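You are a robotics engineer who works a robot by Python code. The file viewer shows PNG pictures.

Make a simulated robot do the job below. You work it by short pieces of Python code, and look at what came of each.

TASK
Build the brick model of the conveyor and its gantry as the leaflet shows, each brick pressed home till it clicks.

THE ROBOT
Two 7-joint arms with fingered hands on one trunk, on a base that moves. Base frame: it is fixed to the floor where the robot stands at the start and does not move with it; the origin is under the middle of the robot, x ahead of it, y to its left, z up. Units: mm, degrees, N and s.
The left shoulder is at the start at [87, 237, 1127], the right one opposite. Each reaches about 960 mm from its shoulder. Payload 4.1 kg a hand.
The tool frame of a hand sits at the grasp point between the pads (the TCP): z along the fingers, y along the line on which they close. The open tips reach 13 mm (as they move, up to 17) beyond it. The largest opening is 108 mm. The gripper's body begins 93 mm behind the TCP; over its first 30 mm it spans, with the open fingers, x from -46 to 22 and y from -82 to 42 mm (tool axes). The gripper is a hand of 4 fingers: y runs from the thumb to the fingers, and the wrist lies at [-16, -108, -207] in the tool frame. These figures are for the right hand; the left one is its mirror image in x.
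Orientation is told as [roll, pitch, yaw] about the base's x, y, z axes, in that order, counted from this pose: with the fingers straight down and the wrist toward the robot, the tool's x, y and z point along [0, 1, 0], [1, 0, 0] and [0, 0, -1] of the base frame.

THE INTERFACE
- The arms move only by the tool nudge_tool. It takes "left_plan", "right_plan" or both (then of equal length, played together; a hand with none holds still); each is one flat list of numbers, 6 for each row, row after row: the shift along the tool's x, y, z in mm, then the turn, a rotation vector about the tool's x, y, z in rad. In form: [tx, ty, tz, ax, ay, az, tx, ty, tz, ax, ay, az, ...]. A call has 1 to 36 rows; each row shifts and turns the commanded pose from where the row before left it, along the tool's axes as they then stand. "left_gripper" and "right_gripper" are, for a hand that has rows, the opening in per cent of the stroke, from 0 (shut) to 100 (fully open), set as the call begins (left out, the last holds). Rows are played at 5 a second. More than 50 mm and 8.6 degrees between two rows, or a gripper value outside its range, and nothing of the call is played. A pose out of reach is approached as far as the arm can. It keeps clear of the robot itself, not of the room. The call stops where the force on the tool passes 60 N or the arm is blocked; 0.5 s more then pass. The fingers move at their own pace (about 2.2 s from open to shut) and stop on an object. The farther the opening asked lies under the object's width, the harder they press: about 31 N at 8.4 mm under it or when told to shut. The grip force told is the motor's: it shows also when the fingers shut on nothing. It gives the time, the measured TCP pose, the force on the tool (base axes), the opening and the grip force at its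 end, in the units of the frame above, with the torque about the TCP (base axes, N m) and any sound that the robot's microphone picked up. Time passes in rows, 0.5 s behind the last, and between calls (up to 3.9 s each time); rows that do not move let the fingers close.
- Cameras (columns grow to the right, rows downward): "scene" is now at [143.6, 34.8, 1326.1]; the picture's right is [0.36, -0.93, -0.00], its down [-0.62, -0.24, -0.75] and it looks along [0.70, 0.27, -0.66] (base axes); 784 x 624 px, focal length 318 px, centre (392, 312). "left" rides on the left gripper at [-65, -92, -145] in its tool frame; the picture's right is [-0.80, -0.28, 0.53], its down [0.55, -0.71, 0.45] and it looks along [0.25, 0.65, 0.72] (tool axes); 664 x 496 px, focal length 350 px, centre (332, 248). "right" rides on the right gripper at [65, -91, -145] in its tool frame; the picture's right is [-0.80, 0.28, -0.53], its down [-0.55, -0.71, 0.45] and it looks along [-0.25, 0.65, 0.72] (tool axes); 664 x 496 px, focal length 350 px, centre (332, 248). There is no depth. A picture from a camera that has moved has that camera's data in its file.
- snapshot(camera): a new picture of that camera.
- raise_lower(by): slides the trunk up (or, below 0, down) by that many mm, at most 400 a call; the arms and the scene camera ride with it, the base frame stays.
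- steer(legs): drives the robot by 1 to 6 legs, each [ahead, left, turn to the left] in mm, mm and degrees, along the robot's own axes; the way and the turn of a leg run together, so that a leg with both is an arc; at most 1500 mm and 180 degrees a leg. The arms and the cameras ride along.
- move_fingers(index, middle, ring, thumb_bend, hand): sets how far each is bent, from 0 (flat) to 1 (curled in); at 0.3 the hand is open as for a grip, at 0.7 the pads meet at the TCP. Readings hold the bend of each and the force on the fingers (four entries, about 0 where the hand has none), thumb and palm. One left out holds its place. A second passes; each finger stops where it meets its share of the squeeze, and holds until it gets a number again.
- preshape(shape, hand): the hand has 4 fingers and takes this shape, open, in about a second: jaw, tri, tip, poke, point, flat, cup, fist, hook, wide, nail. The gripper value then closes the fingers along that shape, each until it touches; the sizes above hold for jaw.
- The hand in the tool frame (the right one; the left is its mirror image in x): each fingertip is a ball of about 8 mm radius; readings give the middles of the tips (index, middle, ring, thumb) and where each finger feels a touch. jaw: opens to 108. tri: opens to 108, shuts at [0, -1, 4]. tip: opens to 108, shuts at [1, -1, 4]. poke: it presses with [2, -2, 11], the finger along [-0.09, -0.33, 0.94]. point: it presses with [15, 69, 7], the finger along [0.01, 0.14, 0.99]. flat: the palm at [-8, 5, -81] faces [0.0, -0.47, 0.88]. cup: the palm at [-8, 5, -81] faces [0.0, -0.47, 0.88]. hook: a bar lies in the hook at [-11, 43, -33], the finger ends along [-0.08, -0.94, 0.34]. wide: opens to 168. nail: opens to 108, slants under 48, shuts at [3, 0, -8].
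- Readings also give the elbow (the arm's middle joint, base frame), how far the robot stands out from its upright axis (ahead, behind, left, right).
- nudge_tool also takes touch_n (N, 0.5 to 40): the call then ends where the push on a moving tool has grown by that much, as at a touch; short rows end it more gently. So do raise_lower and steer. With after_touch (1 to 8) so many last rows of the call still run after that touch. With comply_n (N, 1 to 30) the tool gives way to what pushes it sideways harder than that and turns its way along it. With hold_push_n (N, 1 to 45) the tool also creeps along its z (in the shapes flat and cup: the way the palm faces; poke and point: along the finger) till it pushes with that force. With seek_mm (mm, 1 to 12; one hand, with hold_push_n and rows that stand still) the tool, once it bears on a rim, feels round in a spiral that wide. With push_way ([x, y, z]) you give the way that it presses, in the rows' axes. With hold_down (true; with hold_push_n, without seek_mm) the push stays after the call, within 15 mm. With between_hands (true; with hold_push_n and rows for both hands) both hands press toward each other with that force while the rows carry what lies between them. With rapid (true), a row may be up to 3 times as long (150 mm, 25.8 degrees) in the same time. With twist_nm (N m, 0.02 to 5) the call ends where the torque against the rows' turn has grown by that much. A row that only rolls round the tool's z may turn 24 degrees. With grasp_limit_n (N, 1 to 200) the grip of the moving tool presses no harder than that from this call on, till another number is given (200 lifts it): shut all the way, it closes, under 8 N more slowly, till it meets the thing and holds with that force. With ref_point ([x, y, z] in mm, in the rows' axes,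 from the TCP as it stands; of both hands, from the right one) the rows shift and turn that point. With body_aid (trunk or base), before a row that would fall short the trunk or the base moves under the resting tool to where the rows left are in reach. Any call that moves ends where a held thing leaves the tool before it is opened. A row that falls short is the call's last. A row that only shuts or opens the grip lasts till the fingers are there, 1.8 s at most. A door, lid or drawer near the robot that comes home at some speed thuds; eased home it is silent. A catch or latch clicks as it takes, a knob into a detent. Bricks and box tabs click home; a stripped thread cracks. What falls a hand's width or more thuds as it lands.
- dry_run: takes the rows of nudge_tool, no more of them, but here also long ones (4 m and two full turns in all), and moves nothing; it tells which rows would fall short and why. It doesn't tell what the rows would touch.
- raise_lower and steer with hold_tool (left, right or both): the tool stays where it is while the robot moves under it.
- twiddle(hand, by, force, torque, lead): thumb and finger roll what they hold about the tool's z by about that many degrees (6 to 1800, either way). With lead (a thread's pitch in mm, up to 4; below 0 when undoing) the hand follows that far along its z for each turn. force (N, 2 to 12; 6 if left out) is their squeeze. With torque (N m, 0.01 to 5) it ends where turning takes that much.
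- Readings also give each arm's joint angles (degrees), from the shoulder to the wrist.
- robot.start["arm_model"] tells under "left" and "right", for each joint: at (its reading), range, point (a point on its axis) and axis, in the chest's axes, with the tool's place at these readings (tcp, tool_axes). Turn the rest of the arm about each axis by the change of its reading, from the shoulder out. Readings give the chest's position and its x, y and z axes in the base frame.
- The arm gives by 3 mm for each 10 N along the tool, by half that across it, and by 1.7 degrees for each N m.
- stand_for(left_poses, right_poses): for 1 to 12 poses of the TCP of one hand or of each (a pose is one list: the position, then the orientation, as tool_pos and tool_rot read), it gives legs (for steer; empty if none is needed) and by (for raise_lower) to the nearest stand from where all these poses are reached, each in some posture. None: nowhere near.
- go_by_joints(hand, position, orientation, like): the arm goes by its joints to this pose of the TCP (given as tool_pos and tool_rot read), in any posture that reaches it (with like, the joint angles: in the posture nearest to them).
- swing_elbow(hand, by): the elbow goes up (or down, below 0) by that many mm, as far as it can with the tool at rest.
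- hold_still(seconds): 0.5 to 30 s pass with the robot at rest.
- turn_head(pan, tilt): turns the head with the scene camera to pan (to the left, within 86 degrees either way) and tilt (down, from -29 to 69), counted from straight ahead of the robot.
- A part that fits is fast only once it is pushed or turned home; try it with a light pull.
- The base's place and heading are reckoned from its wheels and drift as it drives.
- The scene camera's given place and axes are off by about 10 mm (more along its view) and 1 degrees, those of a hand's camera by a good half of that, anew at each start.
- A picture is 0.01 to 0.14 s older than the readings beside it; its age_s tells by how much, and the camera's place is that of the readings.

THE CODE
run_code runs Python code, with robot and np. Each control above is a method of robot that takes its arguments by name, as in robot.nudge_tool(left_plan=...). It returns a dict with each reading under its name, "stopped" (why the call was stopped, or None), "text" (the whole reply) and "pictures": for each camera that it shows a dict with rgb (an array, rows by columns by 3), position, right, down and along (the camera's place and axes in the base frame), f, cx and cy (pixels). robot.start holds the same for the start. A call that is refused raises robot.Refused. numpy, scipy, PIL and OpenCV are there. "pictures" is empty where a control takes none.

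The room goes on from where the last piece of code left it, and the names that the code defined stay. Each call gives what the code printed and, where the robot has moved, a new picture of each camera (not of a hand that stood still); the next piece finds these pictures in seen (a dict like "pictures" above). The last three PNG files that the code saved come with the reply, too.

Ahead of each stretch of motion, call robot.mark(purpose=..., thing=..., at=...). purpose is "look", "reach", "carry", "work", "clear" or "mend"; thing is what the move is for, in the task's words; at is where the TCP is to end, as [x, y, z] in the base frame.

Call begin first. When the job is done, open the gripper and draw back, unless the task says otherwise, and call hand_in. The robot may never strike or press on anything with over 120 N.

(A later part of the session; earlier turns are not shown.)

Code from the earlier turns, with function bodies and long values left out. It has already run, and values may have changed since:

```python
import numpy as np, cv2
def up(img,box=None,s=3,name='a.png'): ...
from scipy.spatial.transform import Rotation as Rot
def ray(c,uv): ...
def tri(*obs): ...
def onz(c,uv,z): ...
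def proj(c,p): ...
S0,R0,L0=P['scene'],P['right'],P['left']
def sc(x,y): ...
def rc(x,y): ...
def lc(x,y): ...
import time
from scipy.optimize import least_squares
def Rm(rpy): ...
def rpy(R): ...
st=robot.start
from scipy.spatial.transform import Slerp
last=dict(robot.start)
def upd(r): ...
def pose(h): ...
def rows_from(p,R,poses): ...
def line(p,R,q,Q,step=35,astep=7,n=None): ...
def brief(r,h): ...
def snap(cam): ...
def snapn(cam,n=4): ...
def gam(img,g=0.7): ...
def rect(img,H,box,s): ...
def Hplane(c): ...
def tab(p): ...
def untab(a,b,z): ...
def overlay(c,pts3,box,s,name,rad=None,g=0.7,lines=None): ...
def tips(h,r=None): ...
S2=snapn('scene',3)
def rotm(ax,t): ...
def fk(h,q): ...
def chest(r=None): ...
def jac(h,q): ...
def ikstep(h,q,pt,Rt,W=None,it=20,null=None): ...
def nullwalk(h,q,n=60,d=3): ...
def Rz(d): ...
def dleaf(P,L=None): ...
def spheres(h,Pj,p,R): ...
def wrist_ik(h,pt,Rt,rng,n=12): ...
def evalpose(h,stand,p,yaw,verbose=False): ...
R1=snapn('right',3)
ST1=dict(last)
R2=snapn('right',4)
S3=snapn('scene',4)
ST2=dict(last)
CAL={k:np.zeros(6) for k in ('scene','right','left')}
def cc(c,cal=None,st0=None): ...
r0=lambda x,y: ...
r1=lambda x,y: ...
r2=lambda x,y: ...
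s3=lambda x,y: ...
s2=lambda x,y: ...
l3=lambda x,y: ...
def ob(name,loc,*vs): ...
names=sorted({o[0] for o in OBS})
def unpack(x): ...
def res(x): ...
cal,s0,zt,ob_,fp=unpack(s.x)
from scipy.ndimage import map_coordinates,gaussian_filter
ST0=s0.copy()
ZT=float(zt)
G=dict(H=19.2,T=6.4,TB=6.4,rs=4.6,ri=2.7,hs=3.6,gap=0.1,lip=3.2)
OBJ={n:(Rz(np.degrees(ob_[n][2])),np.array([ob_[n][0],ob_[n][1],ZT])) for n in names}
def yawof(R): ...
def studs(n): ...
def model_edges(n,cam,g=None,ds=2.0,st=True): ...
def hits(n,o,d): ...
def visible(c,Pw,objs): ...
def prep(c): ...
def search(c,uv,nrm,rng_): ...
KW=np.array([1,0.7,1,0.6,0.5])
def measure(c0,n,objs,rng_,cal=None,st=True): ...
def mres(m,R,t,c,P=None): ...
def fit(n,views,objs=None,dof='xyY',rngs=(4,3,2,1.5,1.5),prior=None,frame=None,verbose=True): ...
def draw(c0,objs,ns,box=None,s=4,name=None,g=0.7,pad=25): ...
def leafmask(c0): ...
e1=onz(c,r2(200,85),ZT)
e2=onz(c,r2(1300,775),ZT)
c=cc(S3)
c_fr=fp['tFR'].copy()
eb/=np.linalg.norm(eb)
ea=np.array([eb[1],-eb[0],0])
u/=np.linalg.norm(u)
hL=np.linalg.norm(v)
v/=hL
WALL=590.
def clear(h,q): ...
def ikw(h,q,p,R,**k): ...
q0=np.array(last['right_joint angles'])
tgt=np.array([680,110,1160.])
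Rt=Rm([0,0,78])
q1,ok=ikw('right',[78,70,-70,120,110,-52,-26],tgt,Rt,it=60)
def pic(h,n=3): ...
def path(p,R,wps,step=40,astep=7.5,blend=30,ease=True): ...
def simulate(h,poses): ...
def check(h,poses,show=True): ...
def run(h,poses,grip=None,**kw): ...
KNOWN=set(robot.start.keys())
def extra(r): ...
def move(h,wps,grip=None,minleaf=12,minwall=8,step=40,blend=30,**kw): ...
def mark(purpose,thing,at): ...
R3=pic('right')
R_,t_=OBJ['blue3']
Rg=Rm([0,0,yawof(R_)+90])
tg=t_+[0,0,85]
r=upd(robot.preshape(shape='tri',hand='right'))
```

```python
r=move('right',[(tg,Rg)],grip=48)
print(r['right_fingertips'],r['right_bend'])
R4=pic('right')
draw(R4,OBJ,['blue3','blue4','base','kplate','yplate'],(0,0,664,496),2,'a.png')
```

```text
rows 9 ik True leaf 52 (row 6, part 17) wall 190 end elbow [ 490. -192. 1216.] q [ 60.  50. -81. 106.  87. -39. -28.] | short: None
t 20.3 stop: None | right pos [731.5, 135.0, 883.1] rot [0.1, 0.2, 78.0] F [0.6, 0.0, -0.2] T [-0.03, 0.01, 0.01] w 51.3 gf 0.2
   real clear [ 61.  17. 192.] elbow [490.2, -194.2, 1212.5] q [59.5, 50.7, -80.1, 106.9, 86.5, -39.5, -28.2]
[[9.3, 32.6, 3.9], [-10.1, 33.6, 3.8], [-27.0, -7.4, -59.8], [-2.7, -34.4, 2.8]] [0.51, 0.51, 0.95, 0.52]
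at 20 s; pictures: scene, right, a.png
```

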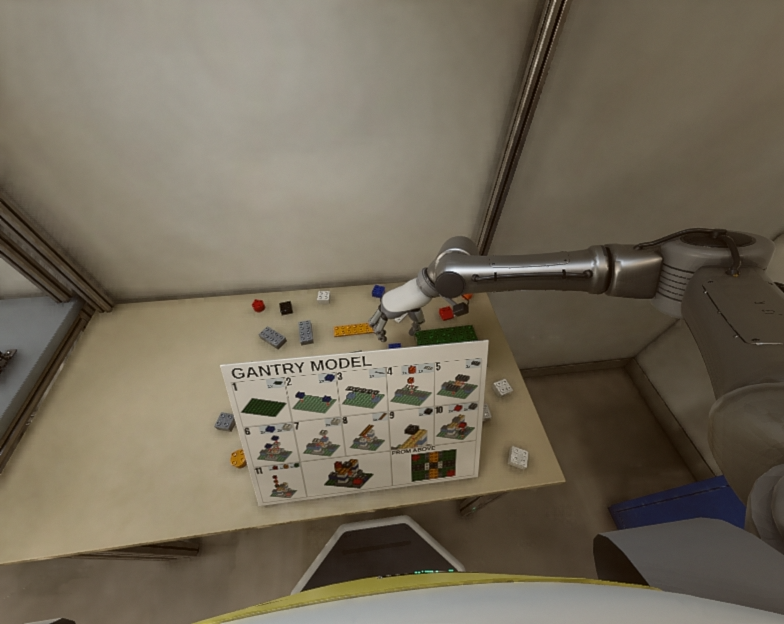

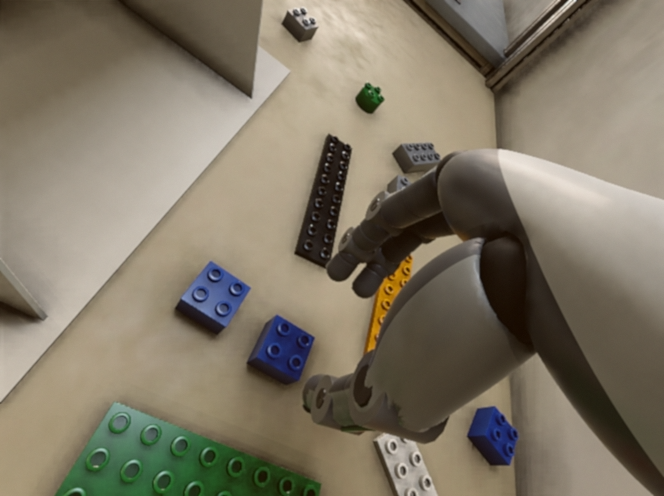

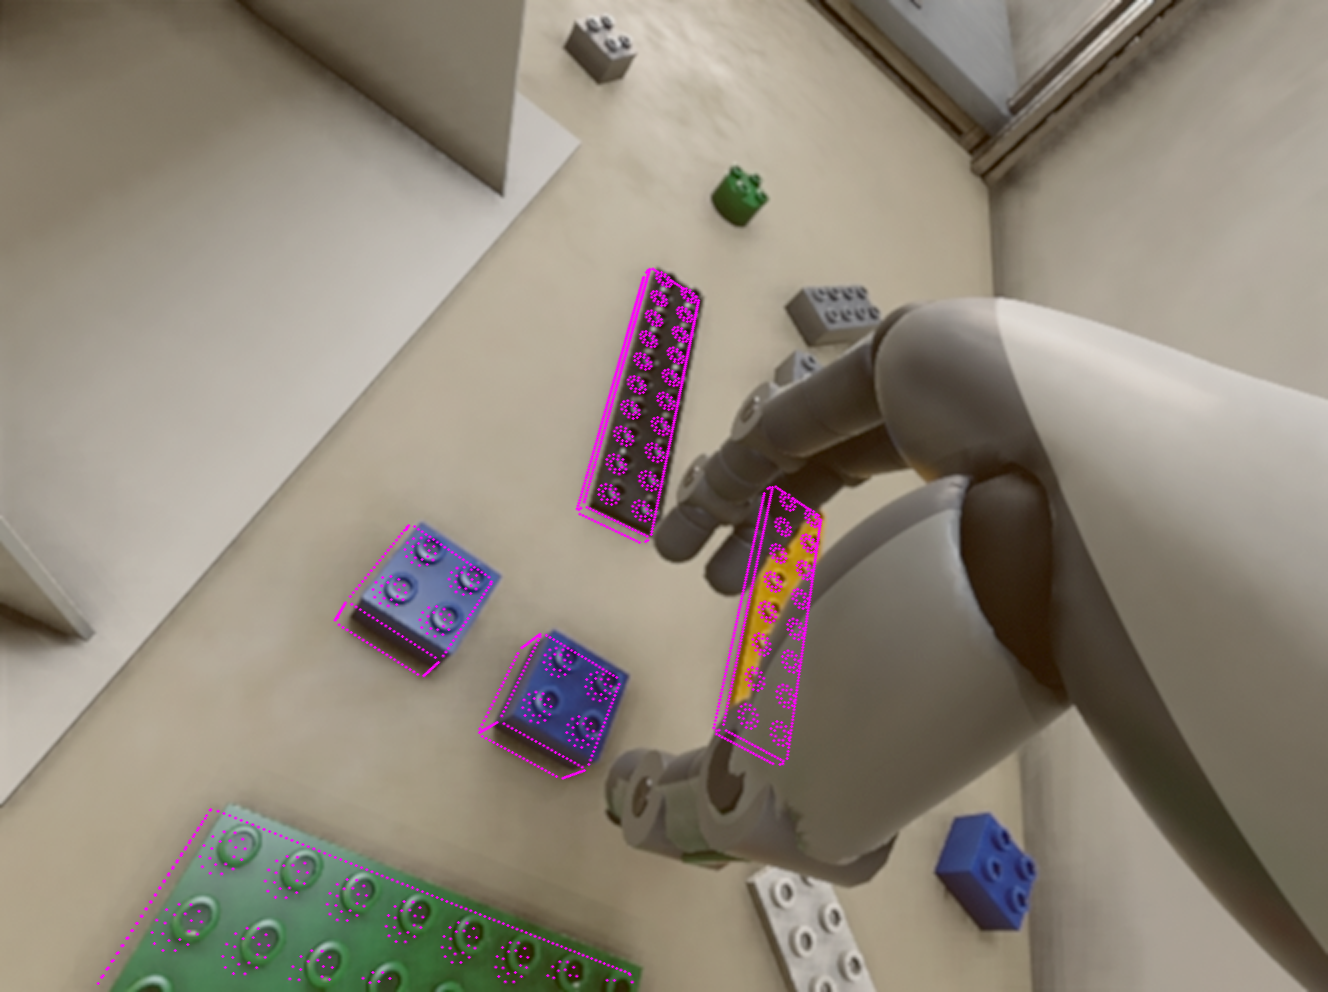

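```python
STATIC=np.array([(432,160),(450,146),(500,144),(664,194),(664,496),(655,496),(598,424),(535,355),(450,424),(442,447),(372,432),(350,385),(372,343),(382,312),(418,264),(465,240),(452,235),(434,200)])
def handmask(c0,extra_r=0):
    c=cc(c0);h=c0['cam'];p,R=c0['tool'];s=1 if h=='right' else -1;tp=c0['tips'];m=np.zeros(c['rgb'].shape[:2],np.uint8)
    poly=STATIC.copy()
    if h=='left':poly[:,0]=664-poly[:,0];poly[:,1]-=np.where(poly[:,1]<300,20,24)*(poly[:,1]<490)
    cv2.fillPoly(m,[np.int32(poly)],1)
    def caps(chain):
        for (a,ra),(b,rb) in zip(chain[:-1],chain[1:]):
            for t in np.linspace(0,1,8):
                q=p+R@(np.array(a)*(1-t)+np.array(b)*t);w=(q-c['position'])@c['along']
                cv2.circle(m,tuple(int(v) for v in proj(c,q)),int((ra*(1-t)+rb*t+extra_r)*c['f']/w),1,-1)
    for i in range(3):
        x,y,z=tp[i]
        if z>-25:caps([((x,y,z),9),((x+s*1,y*.8+12,z-16),10.5),((x+s*2,y*.5+22,z-40),12),((x+s*2,22,-75),14)])
    x,y,z=tp[3];caps([((x,y,z),10),((x,y*.8-12,z-14),13),((x-s*3,y*.5-27,z-38),17)])
    return m>0
for c,s_ in((R0,st),(R1,ST1),(R2,ST2)):
    c['tool']=(np.array(s_['right_tool_pos']),Rm(s_['right_tool_rot']));c['tips']=np.array(s_['right_fingertips'])
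    if c['stand']==0:
        Q=rotm(np.array([0,0,1.]),ST0[2]);c['tool']=(Q@c['tool'][0]+np.r_[ST0[:2],0],Q@c['tool'][1])
for c in(R0,R1,R2,R3,R4):c['mask']=handmask(c)|leafmask(c)
def inview(c0,ns=None,maxd=700):
    c=cc(c0);o=[]
    for n in (ns or OBJ):
        t=OBJ[n][1];w=(t-c['position'])@c['along'];uv=proj(c,t)
        if 30<w and np.linalg.norm(t-c['position'])<maxd and -40<uv[0]<704 and -40<uv[1]<536 or (n=='base' and w>30 and abs(uv[1]-248)<450 and abs(uv[0]-332)<500):o.append(n)
    return o
def alignview(c0,ns,rngs=(8,5,3,2,1.5),objs=None):
    objs=objs or OBJ;x=np.zeros(6);c00=CAL[c0['cam']];sc_=np.array([.01,.01,.01,1,1,1])
    for rg in rngs:
        ms=[m for m in(measure(c0,n,objs,rg,cal=c00+x*sc_,st=rg<4) for n in ns) if m is not None and len(m['w'])]
        def f(x):
            c=cc(c0,c00+x*sc_);return np.concatenate([mres(m,*objs[m['n']],c) for m in ms]+[x/np.array([2,2,2,10,10,10])])
        x=least_squares(f,x,loss='cauchy',f_scale=.15*rg+.1).x
    return x*sc_
GK=['H','T','TB','hs','rs','ri','gap']
def bundle(views,dv,rg=1.5,cams=('right',),geo=True,sig=(0.001,0.3)):
    MS=[]
    for c in views:
        for n in c.get('ns') or inview(c):
            m=measure(c,n,OBJ,rg,cal=CAL[c['cam']]+dv[id(c)])
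            if m is None or len(m['w'])<8:continue
            P0=model_edges(n,m['cam'])[0][m['idx']];D=[]
            for k in GK:
                g=dict(G);g[k]+=0.05;D.append((model_edges(n,m['cam'],g)[0][m['idx']]-P0)/0.05)
            m['D']=np.array(D);d=np.linalg.norm(m['cam']);m['w']=m['w']*(0.5 if n=='base' else 1);MS.append(m)
    ns=sorted({m['n'] for m in MS});sc_=np.array([.01,.01,.01,1,1,1]);nc=len(cams)
    io=6*nc+4+len(GK);iv=io+3*len(ns)
    x0=np.zeros(iv+6*len(views))
    for i,c in enumerate(views):x0[iv+6*i:iv+6*i+6]=dv[id(c)]/sc_
    def f(x):
        C={id(c):cc(c,CAL[c['cam']]+(x[6*cams.index(c['cam']):][:6]+x[iv+6*i:iv+6*i+6])*sc_,ST0+x[6*nc:6*nc+3]*[1,1,.01]) for i,c in enumerate(views)};dg=x[6*nc+4:io];r=[]
        for m in MS:
            j=io+3*ns.index(m['n']);R,t=OBJ[m['n']]
            r.append(mres(m,Rz(x[j+2])@R,t+[x[j],x[j+1],x[6*nc+3]],C[id(m['c'])],m['P']+np.tensordot(dg,m['D'],1)))
        r=np.concatenate(r)/0.4;r=np.sign(r)*np.sqrt(np.log1p(r*r))*0.35
        pr=[(CAL[k]+x[6*i:6*i+6]*sc_)/[.01,.01,.01,5,5,7] for i,k in enumerate(cams)]+[x[6*nc:6*nc+4]/5,dg/(3 if geo else .001),x[io:iv]/30,(x[iv:].reshape(-1,6)*sc_/np.repeat(sig,3)).ravel()]
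        return np.concatenate([r]+pr)
    s=least_squares(f,x0,max_nfev=25);x=s.x
    global ZT
    for i,k in enumerate(cams):CAL[k]=CAL[k]+x[6*i:6*i+6]*sc_
    ST0[:]=ST0+x[6*nc:6*nc+3]*[1,1,.01];ZT+=x[6*nc+3]
    for k,d in zip(GK,x[6*nc+4:io]):G[k]=float(G[k]+d)
    for n in OBJ:
        R,t=OBJ[n];d=x[io+3*ns.index(n):][:3] if n in ns else np.zeros(3);OBJ[n]=(Rz(d[2])@R,t+[d[0],d[1],x[6*nc+3]])
    for i,c in enumerate(views):dv[id(c)]=x[iv+6*i:iv+6*i+6]*sc_
    sd=np.sqrt(np.diag(np.linalg.inv(s.jac.T@s.jac)))
    print('ZT %.2f'%ZT,{k:round(v,2) for k,v in G.items()})
    for i,k in enumerate(cams):print(k,np.degrees(CAL[k][:3]).round(2).tolist(),CAL[k][3:].round(2).tolist(),'sd',(sd[6*i:6*i+6]*[.573,.573,.573,1,1,1]).round(2).tolist())
    for c in views:print('   view',np.degrees(dv[id(c)][:3]).round(2).tolist(),dv[id(c)][3:].round(2).tolist())
t0=time.time()
RV=[R0,R1,R2,R3,R4];DV={id(c):alignview(c,inview(c)) for c in RV}
for c in RV:print(np.degrees(DV[id(c)][:3]),DV[id(c)][3:])
for k in range(3):bundle(RV,DV,rg=2 if k==0 else 1.5)
print(time.time()-t0)
draw(R4,OBJ,['blue3','blue4','base','kplate','yplate'],(60,120,420,496),4,'a.png')
o=R4['rgb'].copy();o[R4['mask']]//=2;up(gam(o),None,2,'b.png')
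```

```text
[-0.  -0.1 -0. ] [ 0.9 -0.3 -0.3]
[ 0.2 -0.1  0.1] [ 2.   2.7 -0.8]
[-0.   0.2 -0.1] [-1.9 -0.6 -1.9]
[-0.2 -0.5  0. ] [ 0.9 -1.7 -2.7]
[-0.1 -0.2  0.2] [-1.8  0.6 -2. ]
ZT 801.74 {'H': 17.23, 'T': 4.13, 'TB': 3.84, 'rs': 4.2, 'ri': 2.66, 'hs': 4.1, 'gap': 0.45, 'lip': 3.2}
right [-0.18, -0.52, -0.04] [-2.39, -2.61, 3.54] sd [0.2, 0.19, 0.29, 2.09, 1.8, 2.77]
   view [-0.02, -0.05, -0.0] [-0.18, -0.07, 0.08]
   view [-0.03, 0.03, -0.02] [0.13, 0.12, 0.01]
   view [0.03, 0.01, -0.0] [0.11, -0.09, -0.14]
   view [0.02, -0.02, -0.01] [0.01, -0.12, -0.06]
   view [-0.01, 0.02, 0.04] [-0.07, 0.15, 0.12]
ZT 802.62 {'H': 17.2, 'T': 4.05, 'TB': 3.66, 'rs': 4.07, 'ri': 2.78, 'hs': 4.0, 'gap': 0.48, 'lip': 3.2}
right [-0.13, -0.58, -0.11] [-1.89, -2.9, 3.11] sd [0.2, 0.19, 0.29, 2.09, 1.8, 2.77]
   view [-0.01, -0.06, -0.0] [-0.18, -0.07, 0.08]
   view [-0.04, 0.03, -0.02] [0.11, 0.12, 0.01]
   view [0.02, 0.01, 0.0] [0.09, -0.08, -0.11]
   view [0.02, -0.01, -0.0] [0.01, -0.1, -0.04]
   view [0.01, 0.02, 0.02] [-0.04, 0.11, 0.06]
ZT 803.05 {'H': 17.22, 'T': 4.05, 'TB': 3.6, 'rs': 3.98, 'ri': 2.95, 'hs': 3.87, 'gap': 0.48, 'lip': 3.2}
right [-0.13, -0.62, -0.14] [-1.54, -3.25, 2.84] sd [0.2, 0.19, 0.29, 2.09, 1.8, 2.77]
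   view [-0.02, -0.06, -0.0] [-0.19, -0.06, 0.08]
   view [-0.04, 0.03, -0.02] [0.12, 0.12, 0.02]
   view [0.02, 0.01, 0.0] [0.09, -0.08, -0.11]
   view [0.02, -0.0, -0.0] [0.03, -0.1, -0.03]
   view [0.02, 0.02, 0.02] [-0.05, 0.11, 0.05]
77.87034225463867
at 20 s; pictures: a.png, b.png
```

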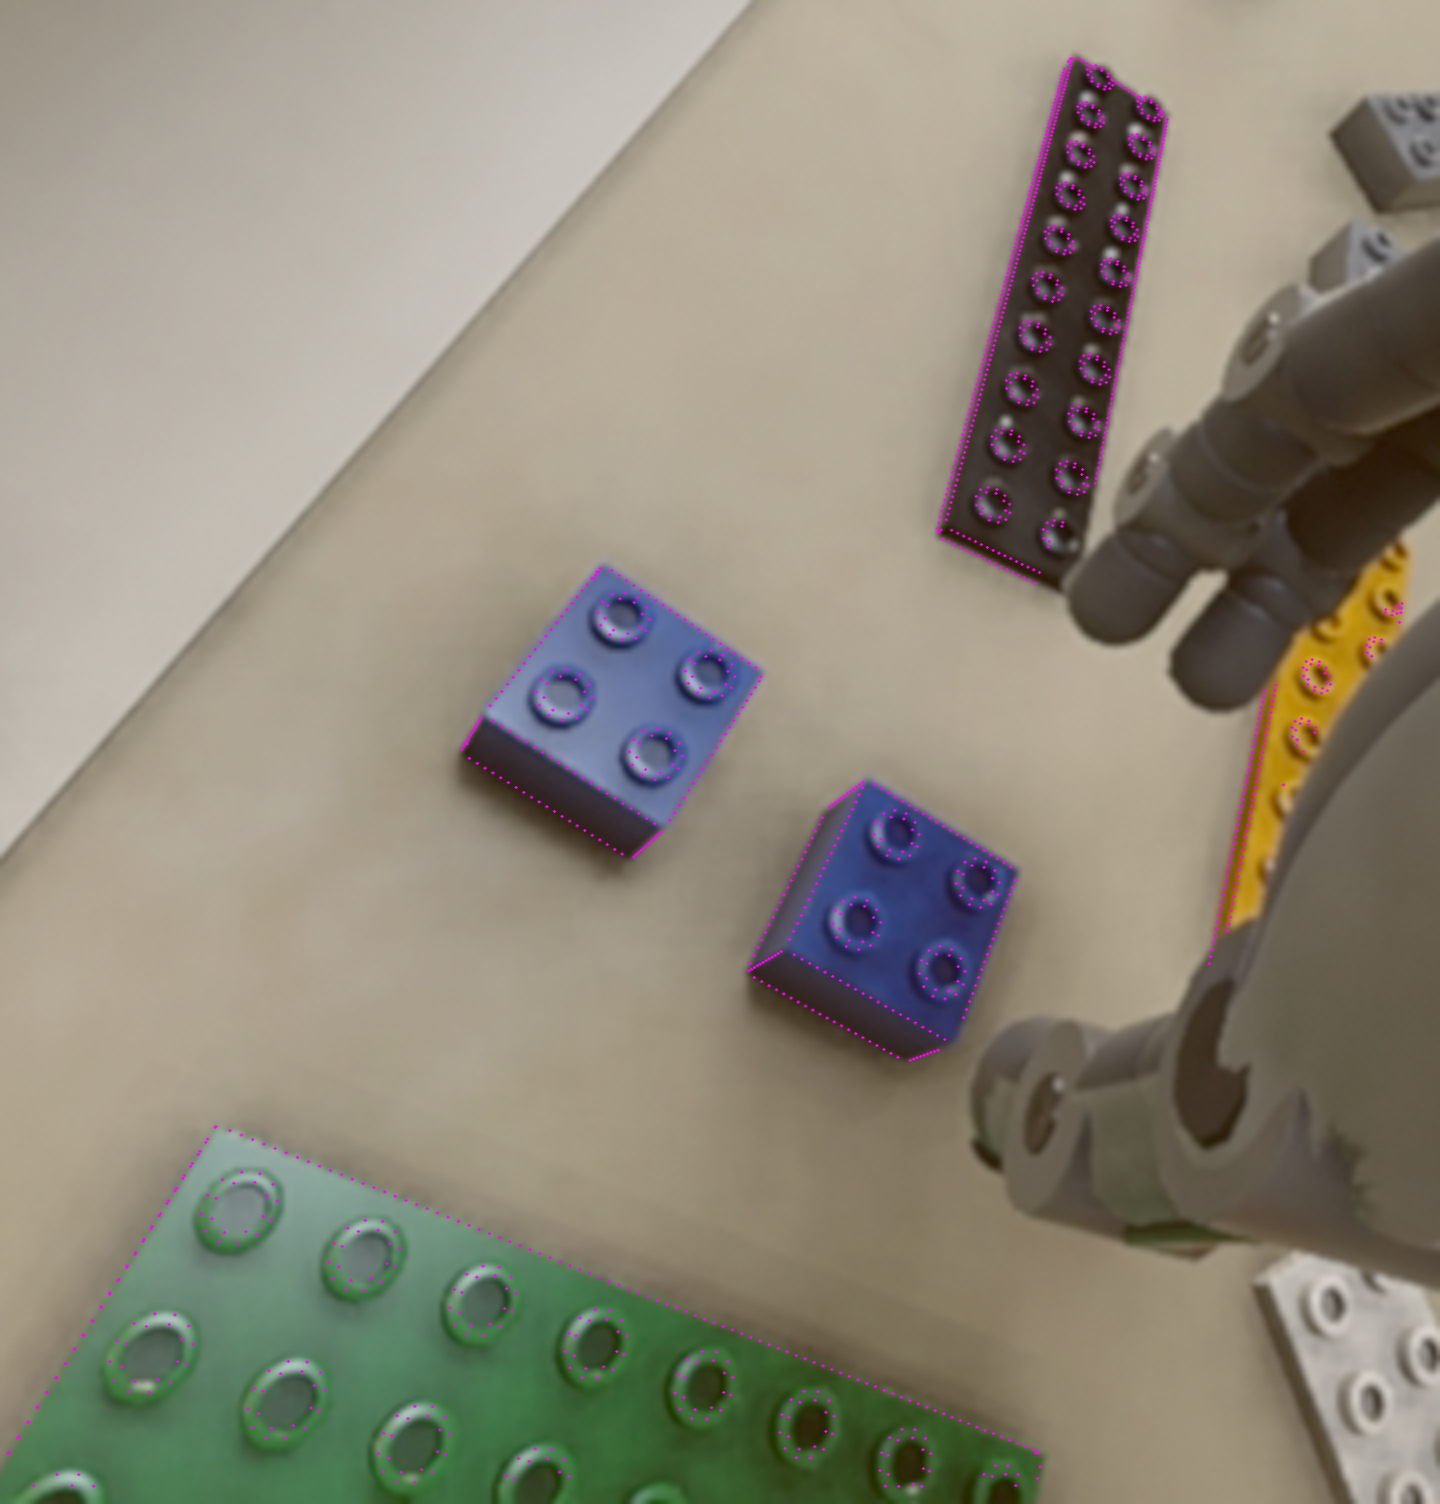

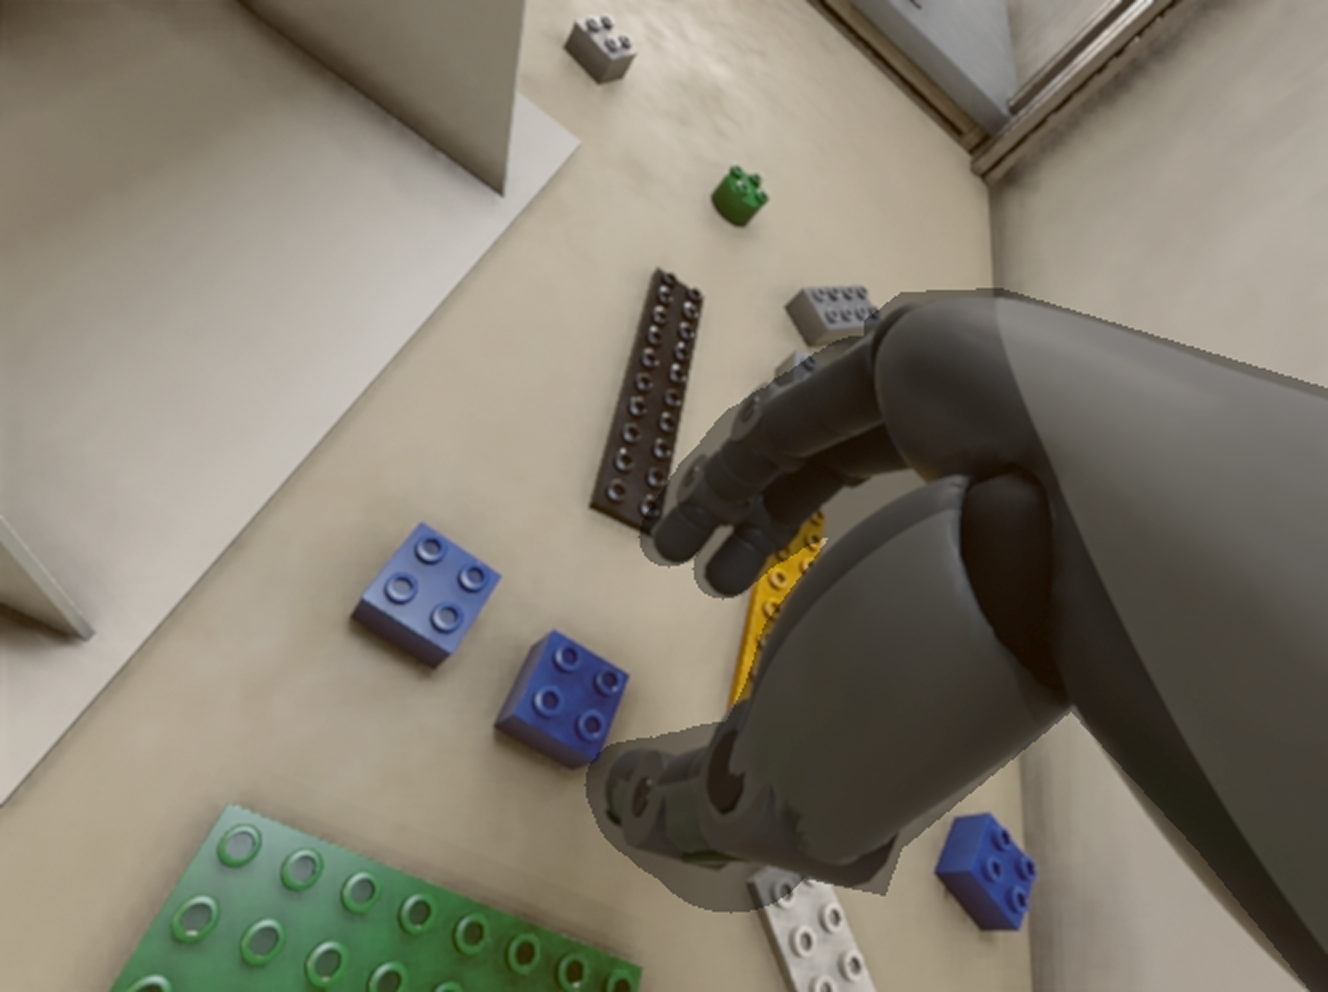

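```python
import copy
EXPO=1.0
def prep(c):
    if c.get('flt_e')!=EXPO:
        c['flt']=np.stack([gaussian_filter(255*(c['rgb'][...,k]/255.)**EXPO,0.4) for k in range(3)]);c['flt_e']=EXPO
    return c['flt']
def measure(c0,n,objs,rng_,cal=None,st=True):
    prep(c0);c=cc(c0,cal);R,t=objs[n]
    P_,T_,K_=model_edges(n,(c['position']-t)@R,st=st);Pw=P_@R.T+t
    v=visible(c,Pw,objs);idx=np.nonzero(v)[0]
    if len(idx)<3:return None
    uv=proj(c,Pw[idx]);tg=proj(c,Pw[idx]+0.2*T_[idx]@R.T)-uv;tg/=np.linalg.norm(tg,axis=1)[:,None]+1e-9;nr=np.c_[-tg[:,1],tg[:,0]]
    off,gm=search(c,uv,nr,rng_);w=np.clip((gm-2)/12,0,1)*KW[K_[idx]];ok=w>0.05
    return dict(n=n,c=c0,idx=idx[ok],P=P_[idx][ok],uv=(uv+off[:,None]*nr)[ok],nr=nr[ok],w=w[ok],K=K_[idx][ok],cam=(c['position']-t)@R,st=st,nvis=len(idx),off=off[ok])
keep=copy.deepcopy((CAL,ST0,ZT,G,OBJ,DV))
for c in RV:c['ns']=inview(c,['base','blue3','blue4','yplate','kplate','wplate','blue1','blue2','slope'])
KW=np.array([1,0.7,1,0.3,0.3])
for EXPO in (1.0,2.0):
    CAL,ST0,ZT,G,OBJ,DV=copy.deepcopy(keep);G.update(rs=4.6,ri=2.9)
    for k in range(2):bundle(RV,DV)
up(gam(R4['rgb'],0.6),(165,250,325,390),9,'a.png')
```

```text
ZT 803.24 {'H': 17.69, 'T': 4.61, 'TB': 4.1, 'rs': 4.25, 'ri': 3.02, 'hs': 3.81, 'gap': 0.45, 'lip': 3.2}
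right [-0.16, -0.61, -0.11] [-1.4, -3.56, 2.69] sd [0.21, 0.2, 0.31, 2.1, 1.82, 2.78]
   view [-0.01, -0.06, 0.01] [-0.14, -0.06, 0.01]
   view [-0.03, 0.03, -0.02] [0.11, 0.08, 0.02]
   view [0.02, 0.0, -0.02] [0.03, -0.03, -0.03]
   view [0.02, 0.0, 0.01] [0.01, -0.07, -0.03]
   view [-0.01, 0.01, 0.02] [-0.02, 0.07, 0.04]
ZT 803.30 {'H': 17.75, 'T': 4.7, 'TB': 4.19, 'rs': 4.08, 'ri': 3.05, 'hs': 3.7, 'gap': 0.46, 'lip': 3.2}
right [-0.17, -0.61, -0.11] [-1.29, -3.64, 2.6] sd [0.21, 0.2, 0.31, 2.1, 1.82, 2.78]
   view [-0.01, -0.06, 0.01] [-0.14, -0.06, 0.01]
   view [-0.03, 0.03, -0.02] [0.11, 0.08, 0.03]
   view [0.02, 0.0, -0.02] [0.03, -0.03, -0.03]
   view [0.02, 0.0, 0.01] [0.0, -0.07, -0.03]
   view [-0.01, 0.01, 0.01] [-0.01, 0.07, 0.03]
ZT 803.03 {'H': 18.54, 'T': 5.68, 'TB': 5.13, 'rs': 4.21, 'ri': 3.04, 'hs': 3.39, 'gap': 0.34, 'lip': 3.2}
right [-0.16, -0.63, -0.09] [-1.07, -3.66, 2.77] sd [0.21, 0.2, 0.31, 2.11, 1.82, 2.79]
   view [0.0, -0.06, 0.03] [-0.14, -0.03, -0.02]
   view [-0.02, 0.04, -0.03] [0.08, 0.08, 0.09]
   view [0.01, -0.0, -0.02] [0.0, -0.0, 0.01]
   view [0.02, -0.0, 0.01] [0.0, -0.03, 0.05]
   view [-0.01, 0.02, 0.01] [0.05, -0.03, -0.13]
ZT 802.99 {'H': 18.62, 'T': 5.76, 'TB': 5.25, 'rs': 4.02, 'ri': 3.04, 'hs': 3.37, 'gap': 0.34, 'lip': 3.2}
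right [-0.17, -0.63, -0.06] [-1.0, -3.65, 2.81] sd [0.21, 0.2, 0.31, 2.1, 1.82, 2.78]
   view [0.01, -0.05, 0.02] [-0.14, -0.03, -0.02]
   view [-0.03, 0.04, -0.03] [0.09, 0.08, 0.1]
   view [0.01, 0.0, -0.01] [0.01, -0.01, 0.01]
   view [0.02, -0.01, 0.01] [-0.01, -0.02, 0.06]
   view [-0.01, 0.01, 0.01] [0.06, -0.03, -0.14]
at 20 s; pictures: a.png
```

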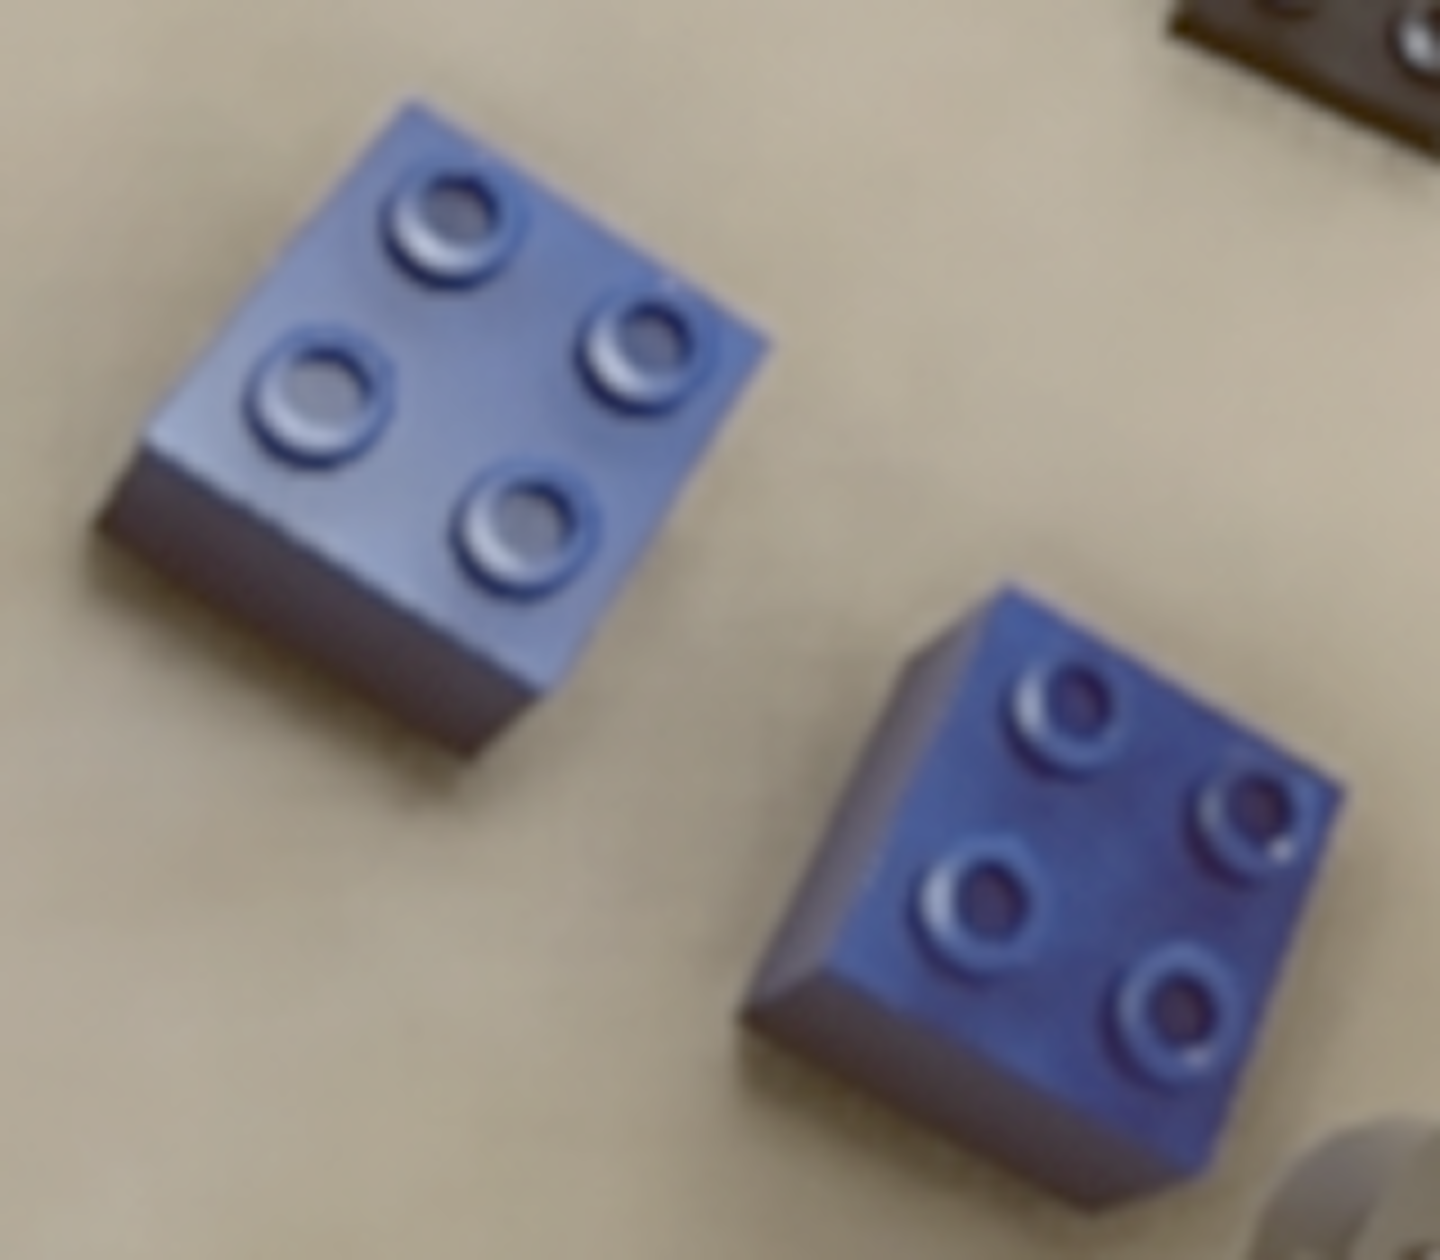

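```python
EXPO=2.2
def search(c,uv,nrm,rng_):
    F=prep(c);s=np.arange(-rng_-1,rng_+1.01,0.25)
    xy=uv[:,None,:]+s[None,:,None]*nrm[:,None,:]-0.5;tg=np.c_[-nrm[:,1],nrm[:,0]]
    pr=0
    for o in(-.7,0,.7):
        q=xy+o*tg[:,None,:];pr=pr+np.stack([map_coordinates(F[k],[q[...,1],q[...,0]],order=1,mode='nearest') for k in range(3)],-1)/3
    g=np.linalg.norm(pr[:,4:]-pr[:,:-4],axis=-1);ps=255*(np.maximum(pr,0)/255)**(1/EXPO);gs=np.linalg.norm(ps[:,4:]-ps[:,:-4],axis=-1);s=s[2:-2]
    pk=np.zeros_like(g,bool);pk[:,1:-1]=(g[:,1:-1]>=g[:,:-2])&(g[:,1:-1]>g[:,2:])
    sc_=np.where(pk,gs*np.exp(-.5*(s/(0.8*rng_))**2),0);i=np.clip(sc_.argmax(1),1,len(s)-2);r=np.arange(len(i))
    a,b,c_=g[r,i-1],g[r,i],g[r,i+1];off=s[i]+0.25*np.clip(0.5*(a-c_)/np.minimum(a-2*b+c_,-1e-6),-1,1)
    return off,np.where(sc_.max(1)>0,gs[r,i],0)
dz=-0.5;ZT+=dz
for n in OBJ:OBJ[n]=(OBJ[n][0],OBJ[n][1]+[0,0,dz])
G.update(H=19.2,T=6.4,TB=6.0,hs=3.3,rs=4.3,ri=3.0,gap=0.3)
for k in range(2):bundle(RV,DV,geo=False)
for n in ('blue3','blue4'):fit(n,[R4])
R_,t_=OBJ['blue3'];Rg=Rm([0,0,yawof(R_)+90]);tg=t_+[0,0,17]-Rg@np.array([-.5,-.5,0])
mark('reach','blue 2x2 brick (step 2)',tg)
r=move('right',[(tg,Rg)],step=25,touch_n=5)
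R5=pic('right');R5['mask']=handmask(R5)
fit('blue3',[R5],objs=dict(OBJ));fit('blue4',[R5],objs=dict(OBJ))
p,R=pose('right');print('brick in tool',R.T@(OBJ['blue3'][1]-p))
draw(R5,OBJ,['blue3','blue4'],s=4,name='a.png',pad=50)
```

```text
ZT 802.31 {'H': 19.2, 'T': 6.4, 'TB': 6.0, 'rs': 4.3, 'ri': 3.0, 'hs': 3.3, 'gap': 0.3, 'lip': 3.2}
right [-0.17, -0.58, -0.02] [-0.9, -3.53, 2.36] sd [0.21, 0.2, 0.31, 2.1, 1.81, 2.77]
   view [-0.0, -0.05, 0.02] [-0.16, -0.02, -0.0]
   view [-0.02, 0.04, -0.03] [0.09, 0.08, 0.1]
   view [0.02, 0.01, -0.01] [0.05, -0.05, -0.06]
   view [0.01, -0.01, -0.0] [-0.01, -0.02, 0.02]
   view [-0.01, 0.01, 0.02] [0.02, -0.01, -0.05]
ZT 802.22 {'H': 19.2, 'T': 6.4, 'TB': 6.0, 'rs': 4.3, 'ri': 3.0, 'hs': 3.3, 'gap': 0.3, 'lip': 3.2}
right [-0.17, -0.56, 0.0] [-1.03, -3.45, 2.32] sd [0.21, 0.2, 0.31, 2.1, 1.81, 2.77]
   view [-0.0, -0.05, 0.02] [-0.17, -0.02, -0.0]
   view [-0.02, 0.04, -0.03] [0.09, 0.07, 0.1]
   view [0.02, 0.01, -0.0] [0.05, -0.05, -0.06]
   view [0.01, -0.01, 0.0] [-0.02, -0.01, 0.01]
   view [-0.01, 0.01, 0.02] [0.03, -0.01, -0.05]
blue3 moved {'x': -0.05, 'y': 0.03, 'Y': 0.2} at [732.52, 140.33, 802.22] yaw -12.2 inl 0.78 n 195
blue4 moved {'x': -0.11, 'y': 0.03, 'Y': 0.34} at [680.07, 159.49, 802.22] yaw -14.8 inl 0.65 n 170
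rows 4 ik True leaf 63 (row 3, part 9) wall 189 end elbow [ 490. -172. 1174.] q [ 55.  45. -82.  99.  85. -36. -33.] | short: None
t 23.3 stop: None | right pos [733.3, 142.9, 820.6] rot [0.2, -0.4, 77.5] F [-0.5, 0.2, 0.8] T [0.01, -0.01, -0.01] w 51.3 gf 0.1
   real clear [ 61.   9. 193.] elbow [488.3, -170.6, 1177.8] q [55.2, 45.5, -81.9, 99.4, 84.7, -35.8, -32.1]
blue3 moved {'x': -1.9, 'y': 0.24, 'Y': -0.55} at [730.62, 140.58, 802.22] yaw -12.8 inl 0.61 n 180
blue4 moved {'x': -1.55, 'y': 0.28, 'Y': -0.07} at [678.52, 159.77, 802.22] yaw -14.8 inl 0.66 n 169
brick in tool [ 0.1 -2.8 18.4]
at 23 s; pictures: scene, right, a.png
```

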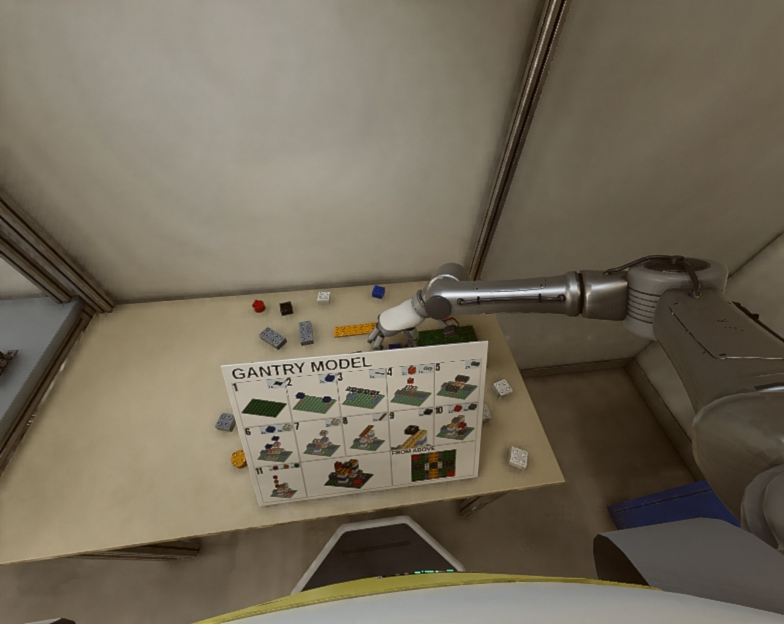

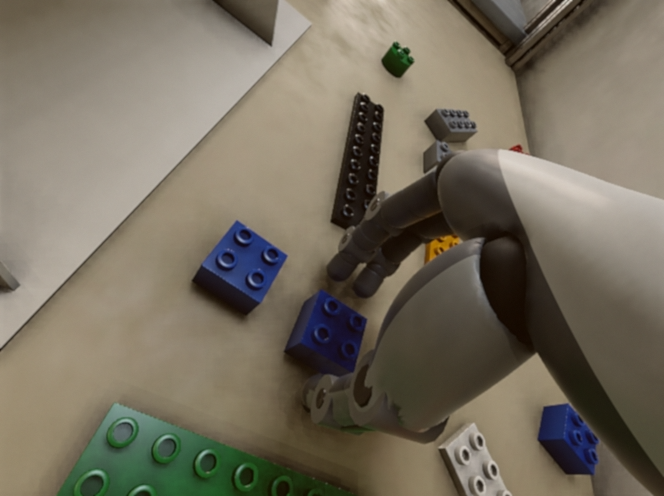

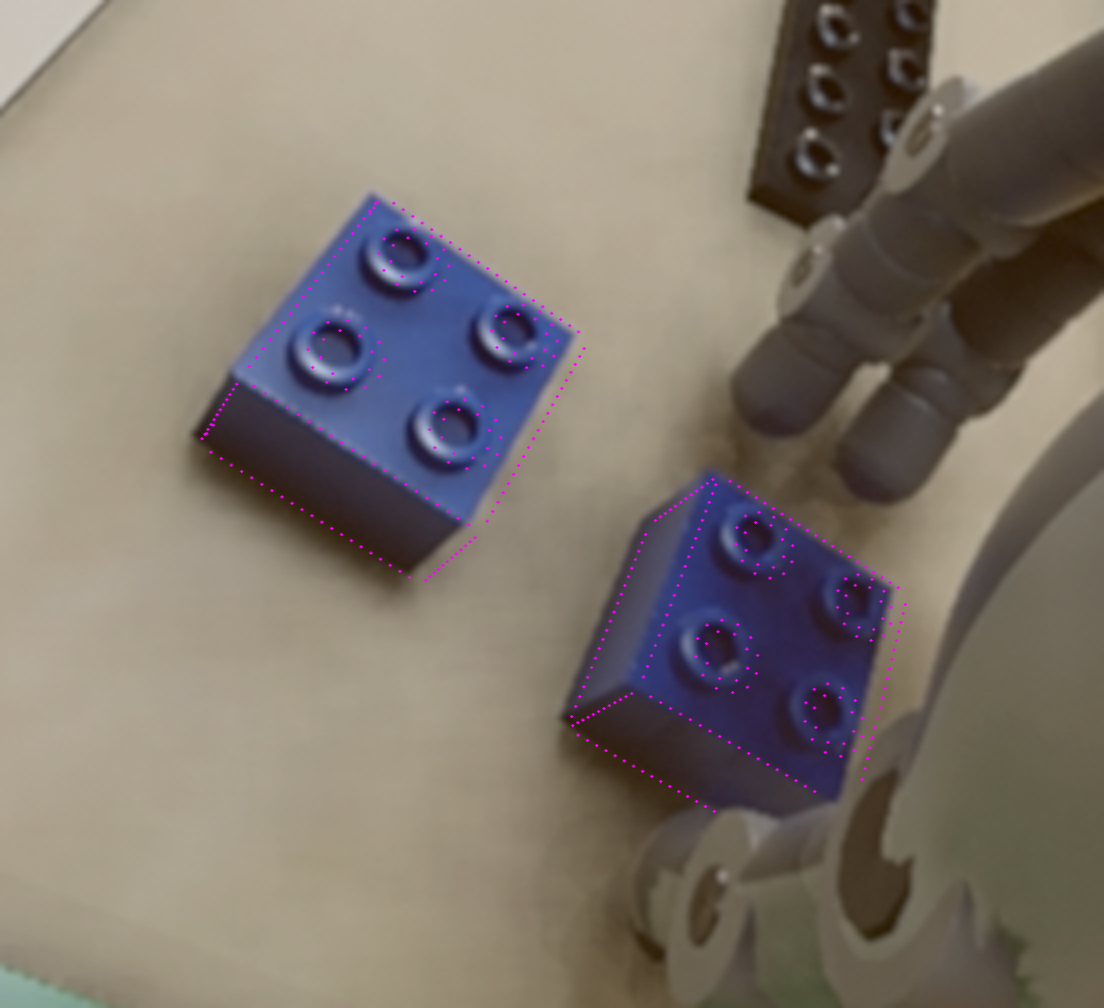

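```python
CMD={}
def integrate(p,R,rows):
    for r_ in np.array(rows).reshape(-1,6):
        p=p+R@r_[:3];R=R@Rot.from_rotvec(r_[3:]).as_matrix()
    return p,R
p,R=np.array([680,110,1160.]),Rm([0,0,78])
p,R=integrate(p,R,rows_from(*R3['tool'],[(np.array([731.34,136.56,885.29]),Rm([0,0,77.8]))]));print(p,rpy(R),R4['tool'][0],rpy(R4['tool'][1]));R4['cmd']=(p,R)
p,R=integrate(p,R,rows_from(*R4['tool'],[(tg,Rg)]));print(p,rpy(R),R5['tool'][0],rpy(R5['tool'][1]));R5['cmd']=(p,R)
CMD['right']=(p,R);CMD['left']=pose('left');R3['cmd']=(np.array([680,110,1160.]),Rm([0,0,78]))
def truetool(c0,d):
    """tool pose that the picture implies"""
    a=cc(c0);b=cc(c0,CAL[c0['cam']]+d);Ma=np.stack([a['right'],a['down'],a['along']],1);Mb=np.stack([b['right'],b['down'],b['along']],1);Q=Mb@Ma.T
    p,R=c0['tool'];return b['position']+Q@(p-a['position']),Q@R
for c in (R3,R4,R5):
    d=alignview(c,inview(c,['base','blue3','blue4','kplate','yplate','wplate','blue2','green']),rngs=(4,3,2,1.5));DV[id(c)]=d;p,R=truetool(c,d)
    print('pic',p,rpy(R).round(2).tolist(),'meas',c['tool'][0],rpy(c['tool'][1]),'cmd',c['cmd'][0],rpy(c['cmd'][1]))
def check(h,poses,show=True):
    o=simulate(h,poses);i=int(np.argmin([x[1] for x in o]))
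    d=robot.dry_run(**{h+'_plan':rows_from(*CMD[h],poses)})
    short=d.get(h+' hand would fall short')
    if show:print('rows',len(poses),'ik',all(x[0] for x in o),'leaf %.0f (row %d, part %d) wall %.0f'%(o[i][1],i,o[i][2],min(x[3] for x in o)),'end elbow',o[-1][5].round(),'q',o[-1][6].round(),'| short:',short)
    return o[i][1],min(x[3] for x in o),short
def run(h,poses,grip=None,**kw):
    a={h+'_plan':rows_from(*CMD[h],poses)}
    if grip is not None:a[h+'_gripper']=float(grip)
    r=upd(robot.nudge_tool(**a,**kw));brief(r,h);extra(r)
    CMD[h]=poses[-1] if not(r['stopped'] or kw.get('hold_push_n') or kw.get('comply_n') or kw.get('after_touch')) else pose(h)
    return r
def move(h,wps,grip=None,minleaf=12,minwall=8,step=40,blend=30,**kw):
    poses=path(*CMD[h],wps,step=step,blend=blend)
    l,w,s=check(h,poses)
    if l<minleaf or w<minwall or s:raise Exception('not moved: %s %s %s'%(l,w,s))
    r=run(h,poses,grip,**kw);print('   real clear',np.round(clear(h,last[h+'_joint angles'])[:3]),'elbow',last[h+'_elbow'],'q',last[h+'_joint angles']);return r
def pic(h,n=3):
    c=snapn(h,n);c['cam']=h;c['stand']=1
    if h!='scene':
        c['tool']=pose(h);c['cmd']=CMD[h];c['w']=last[h+'_grip_width'];c['shape']=last[h+'_shape'];c['tips']=np.array(last[h+'_fingertips']);c['mask']=handmask(c)
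    return c
p,R=CMD['right']
q=p+R@np.array([1.5,-2,1.5]);Q=Rm([0,0,77.6])
r=run('right',[(q,Q)]*7,grip=0)
print(r['right_fingertips'],r['right_finger forces'])
R6=pic('right')
o=dict(OBJ);fit('blue3',[R6],objs=o,dof='xyzABY');p,R=pose('right');print('brick in tool',R.T@(o['blue3'][1]-p),Rot.from_matrix(R.T@o['blue3'][0]).as_euler('xyz',degrees=True))
draw(R6,o,['blue3'],s=7,name='a.png',pad=50)
```

```text
[732.3 137.7 885.5] [ 0.  -0.1 77.8] [731.5 135.  883.1] [ 0.1  0.2 78. ]
[733.2 144.  821.6] [-0.1 -0.3 77.6] [733.3 142.9 820.6] [ 0.2 -0.4 77.5]
pic [ 679.9  109.4 1160.2] [0.15, 0.15, 78.07] meas [ 679.1  109.3 1159.9] [ 0.   0.1 78. ] cmd [ 680.  110. 1160.] [ 0.  0. 78.]
pic [731.5 135.  883.3] [0.13, 0.26, 77.99] meas [731.5 135.  883.1] [ 0.1  0.2 78. ] cmd [732.3 137.7 885.5] [ 0.  -0.1 77.8]
pic [734.4 141.8 822.2] [0.28, -0.26, 77.58] meas [733.3 142.9 820.6] [ 0.2 -0.4 77.5] cmd [733.2 144.  821.6] [-0.1 -0.3 77.6]
t 25.2 stop: None | right pos [731.9, 142.1, 819.3] rot [0.2, 0.1, 77.5] F [-0.3, -0.3, 0.2] T [0.01, 0.01, -0.04] w 24.1 gf 31.5
   extra: {'left_mean force': [-0.17, -0.14, 0.24], 'right_mean force': [0.18, 0.0, 0.03], 'right_touch': [[9.3, 13.9, 3.8], [-9.2, 15.2, 4.1], None, [-0.6, -17.5, 2.7]]}
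[[9.8, 18.5, 3.8], [-8.2, 19.8, 3.7], [-26.8, -6.8, -64.8], [-1.6, -21.5, 2.6]] [14.2, 14.5, 0.1, 0.0, 28.6, 0.0]
blue3 moved {'x': -1.49, 'y': -0.19, 'z': -0.66, 'A': -0.92, 'B': -0.78, 'Y': 0.96} at [731.16, 139.99, 801.56] yaw -11.2 inl 0.75 n 107
brick in tool [ 0.2 -2.2 17.7] [179.3   1.2 178.7]
at 25 s; pictures: scene, right, a.png
```

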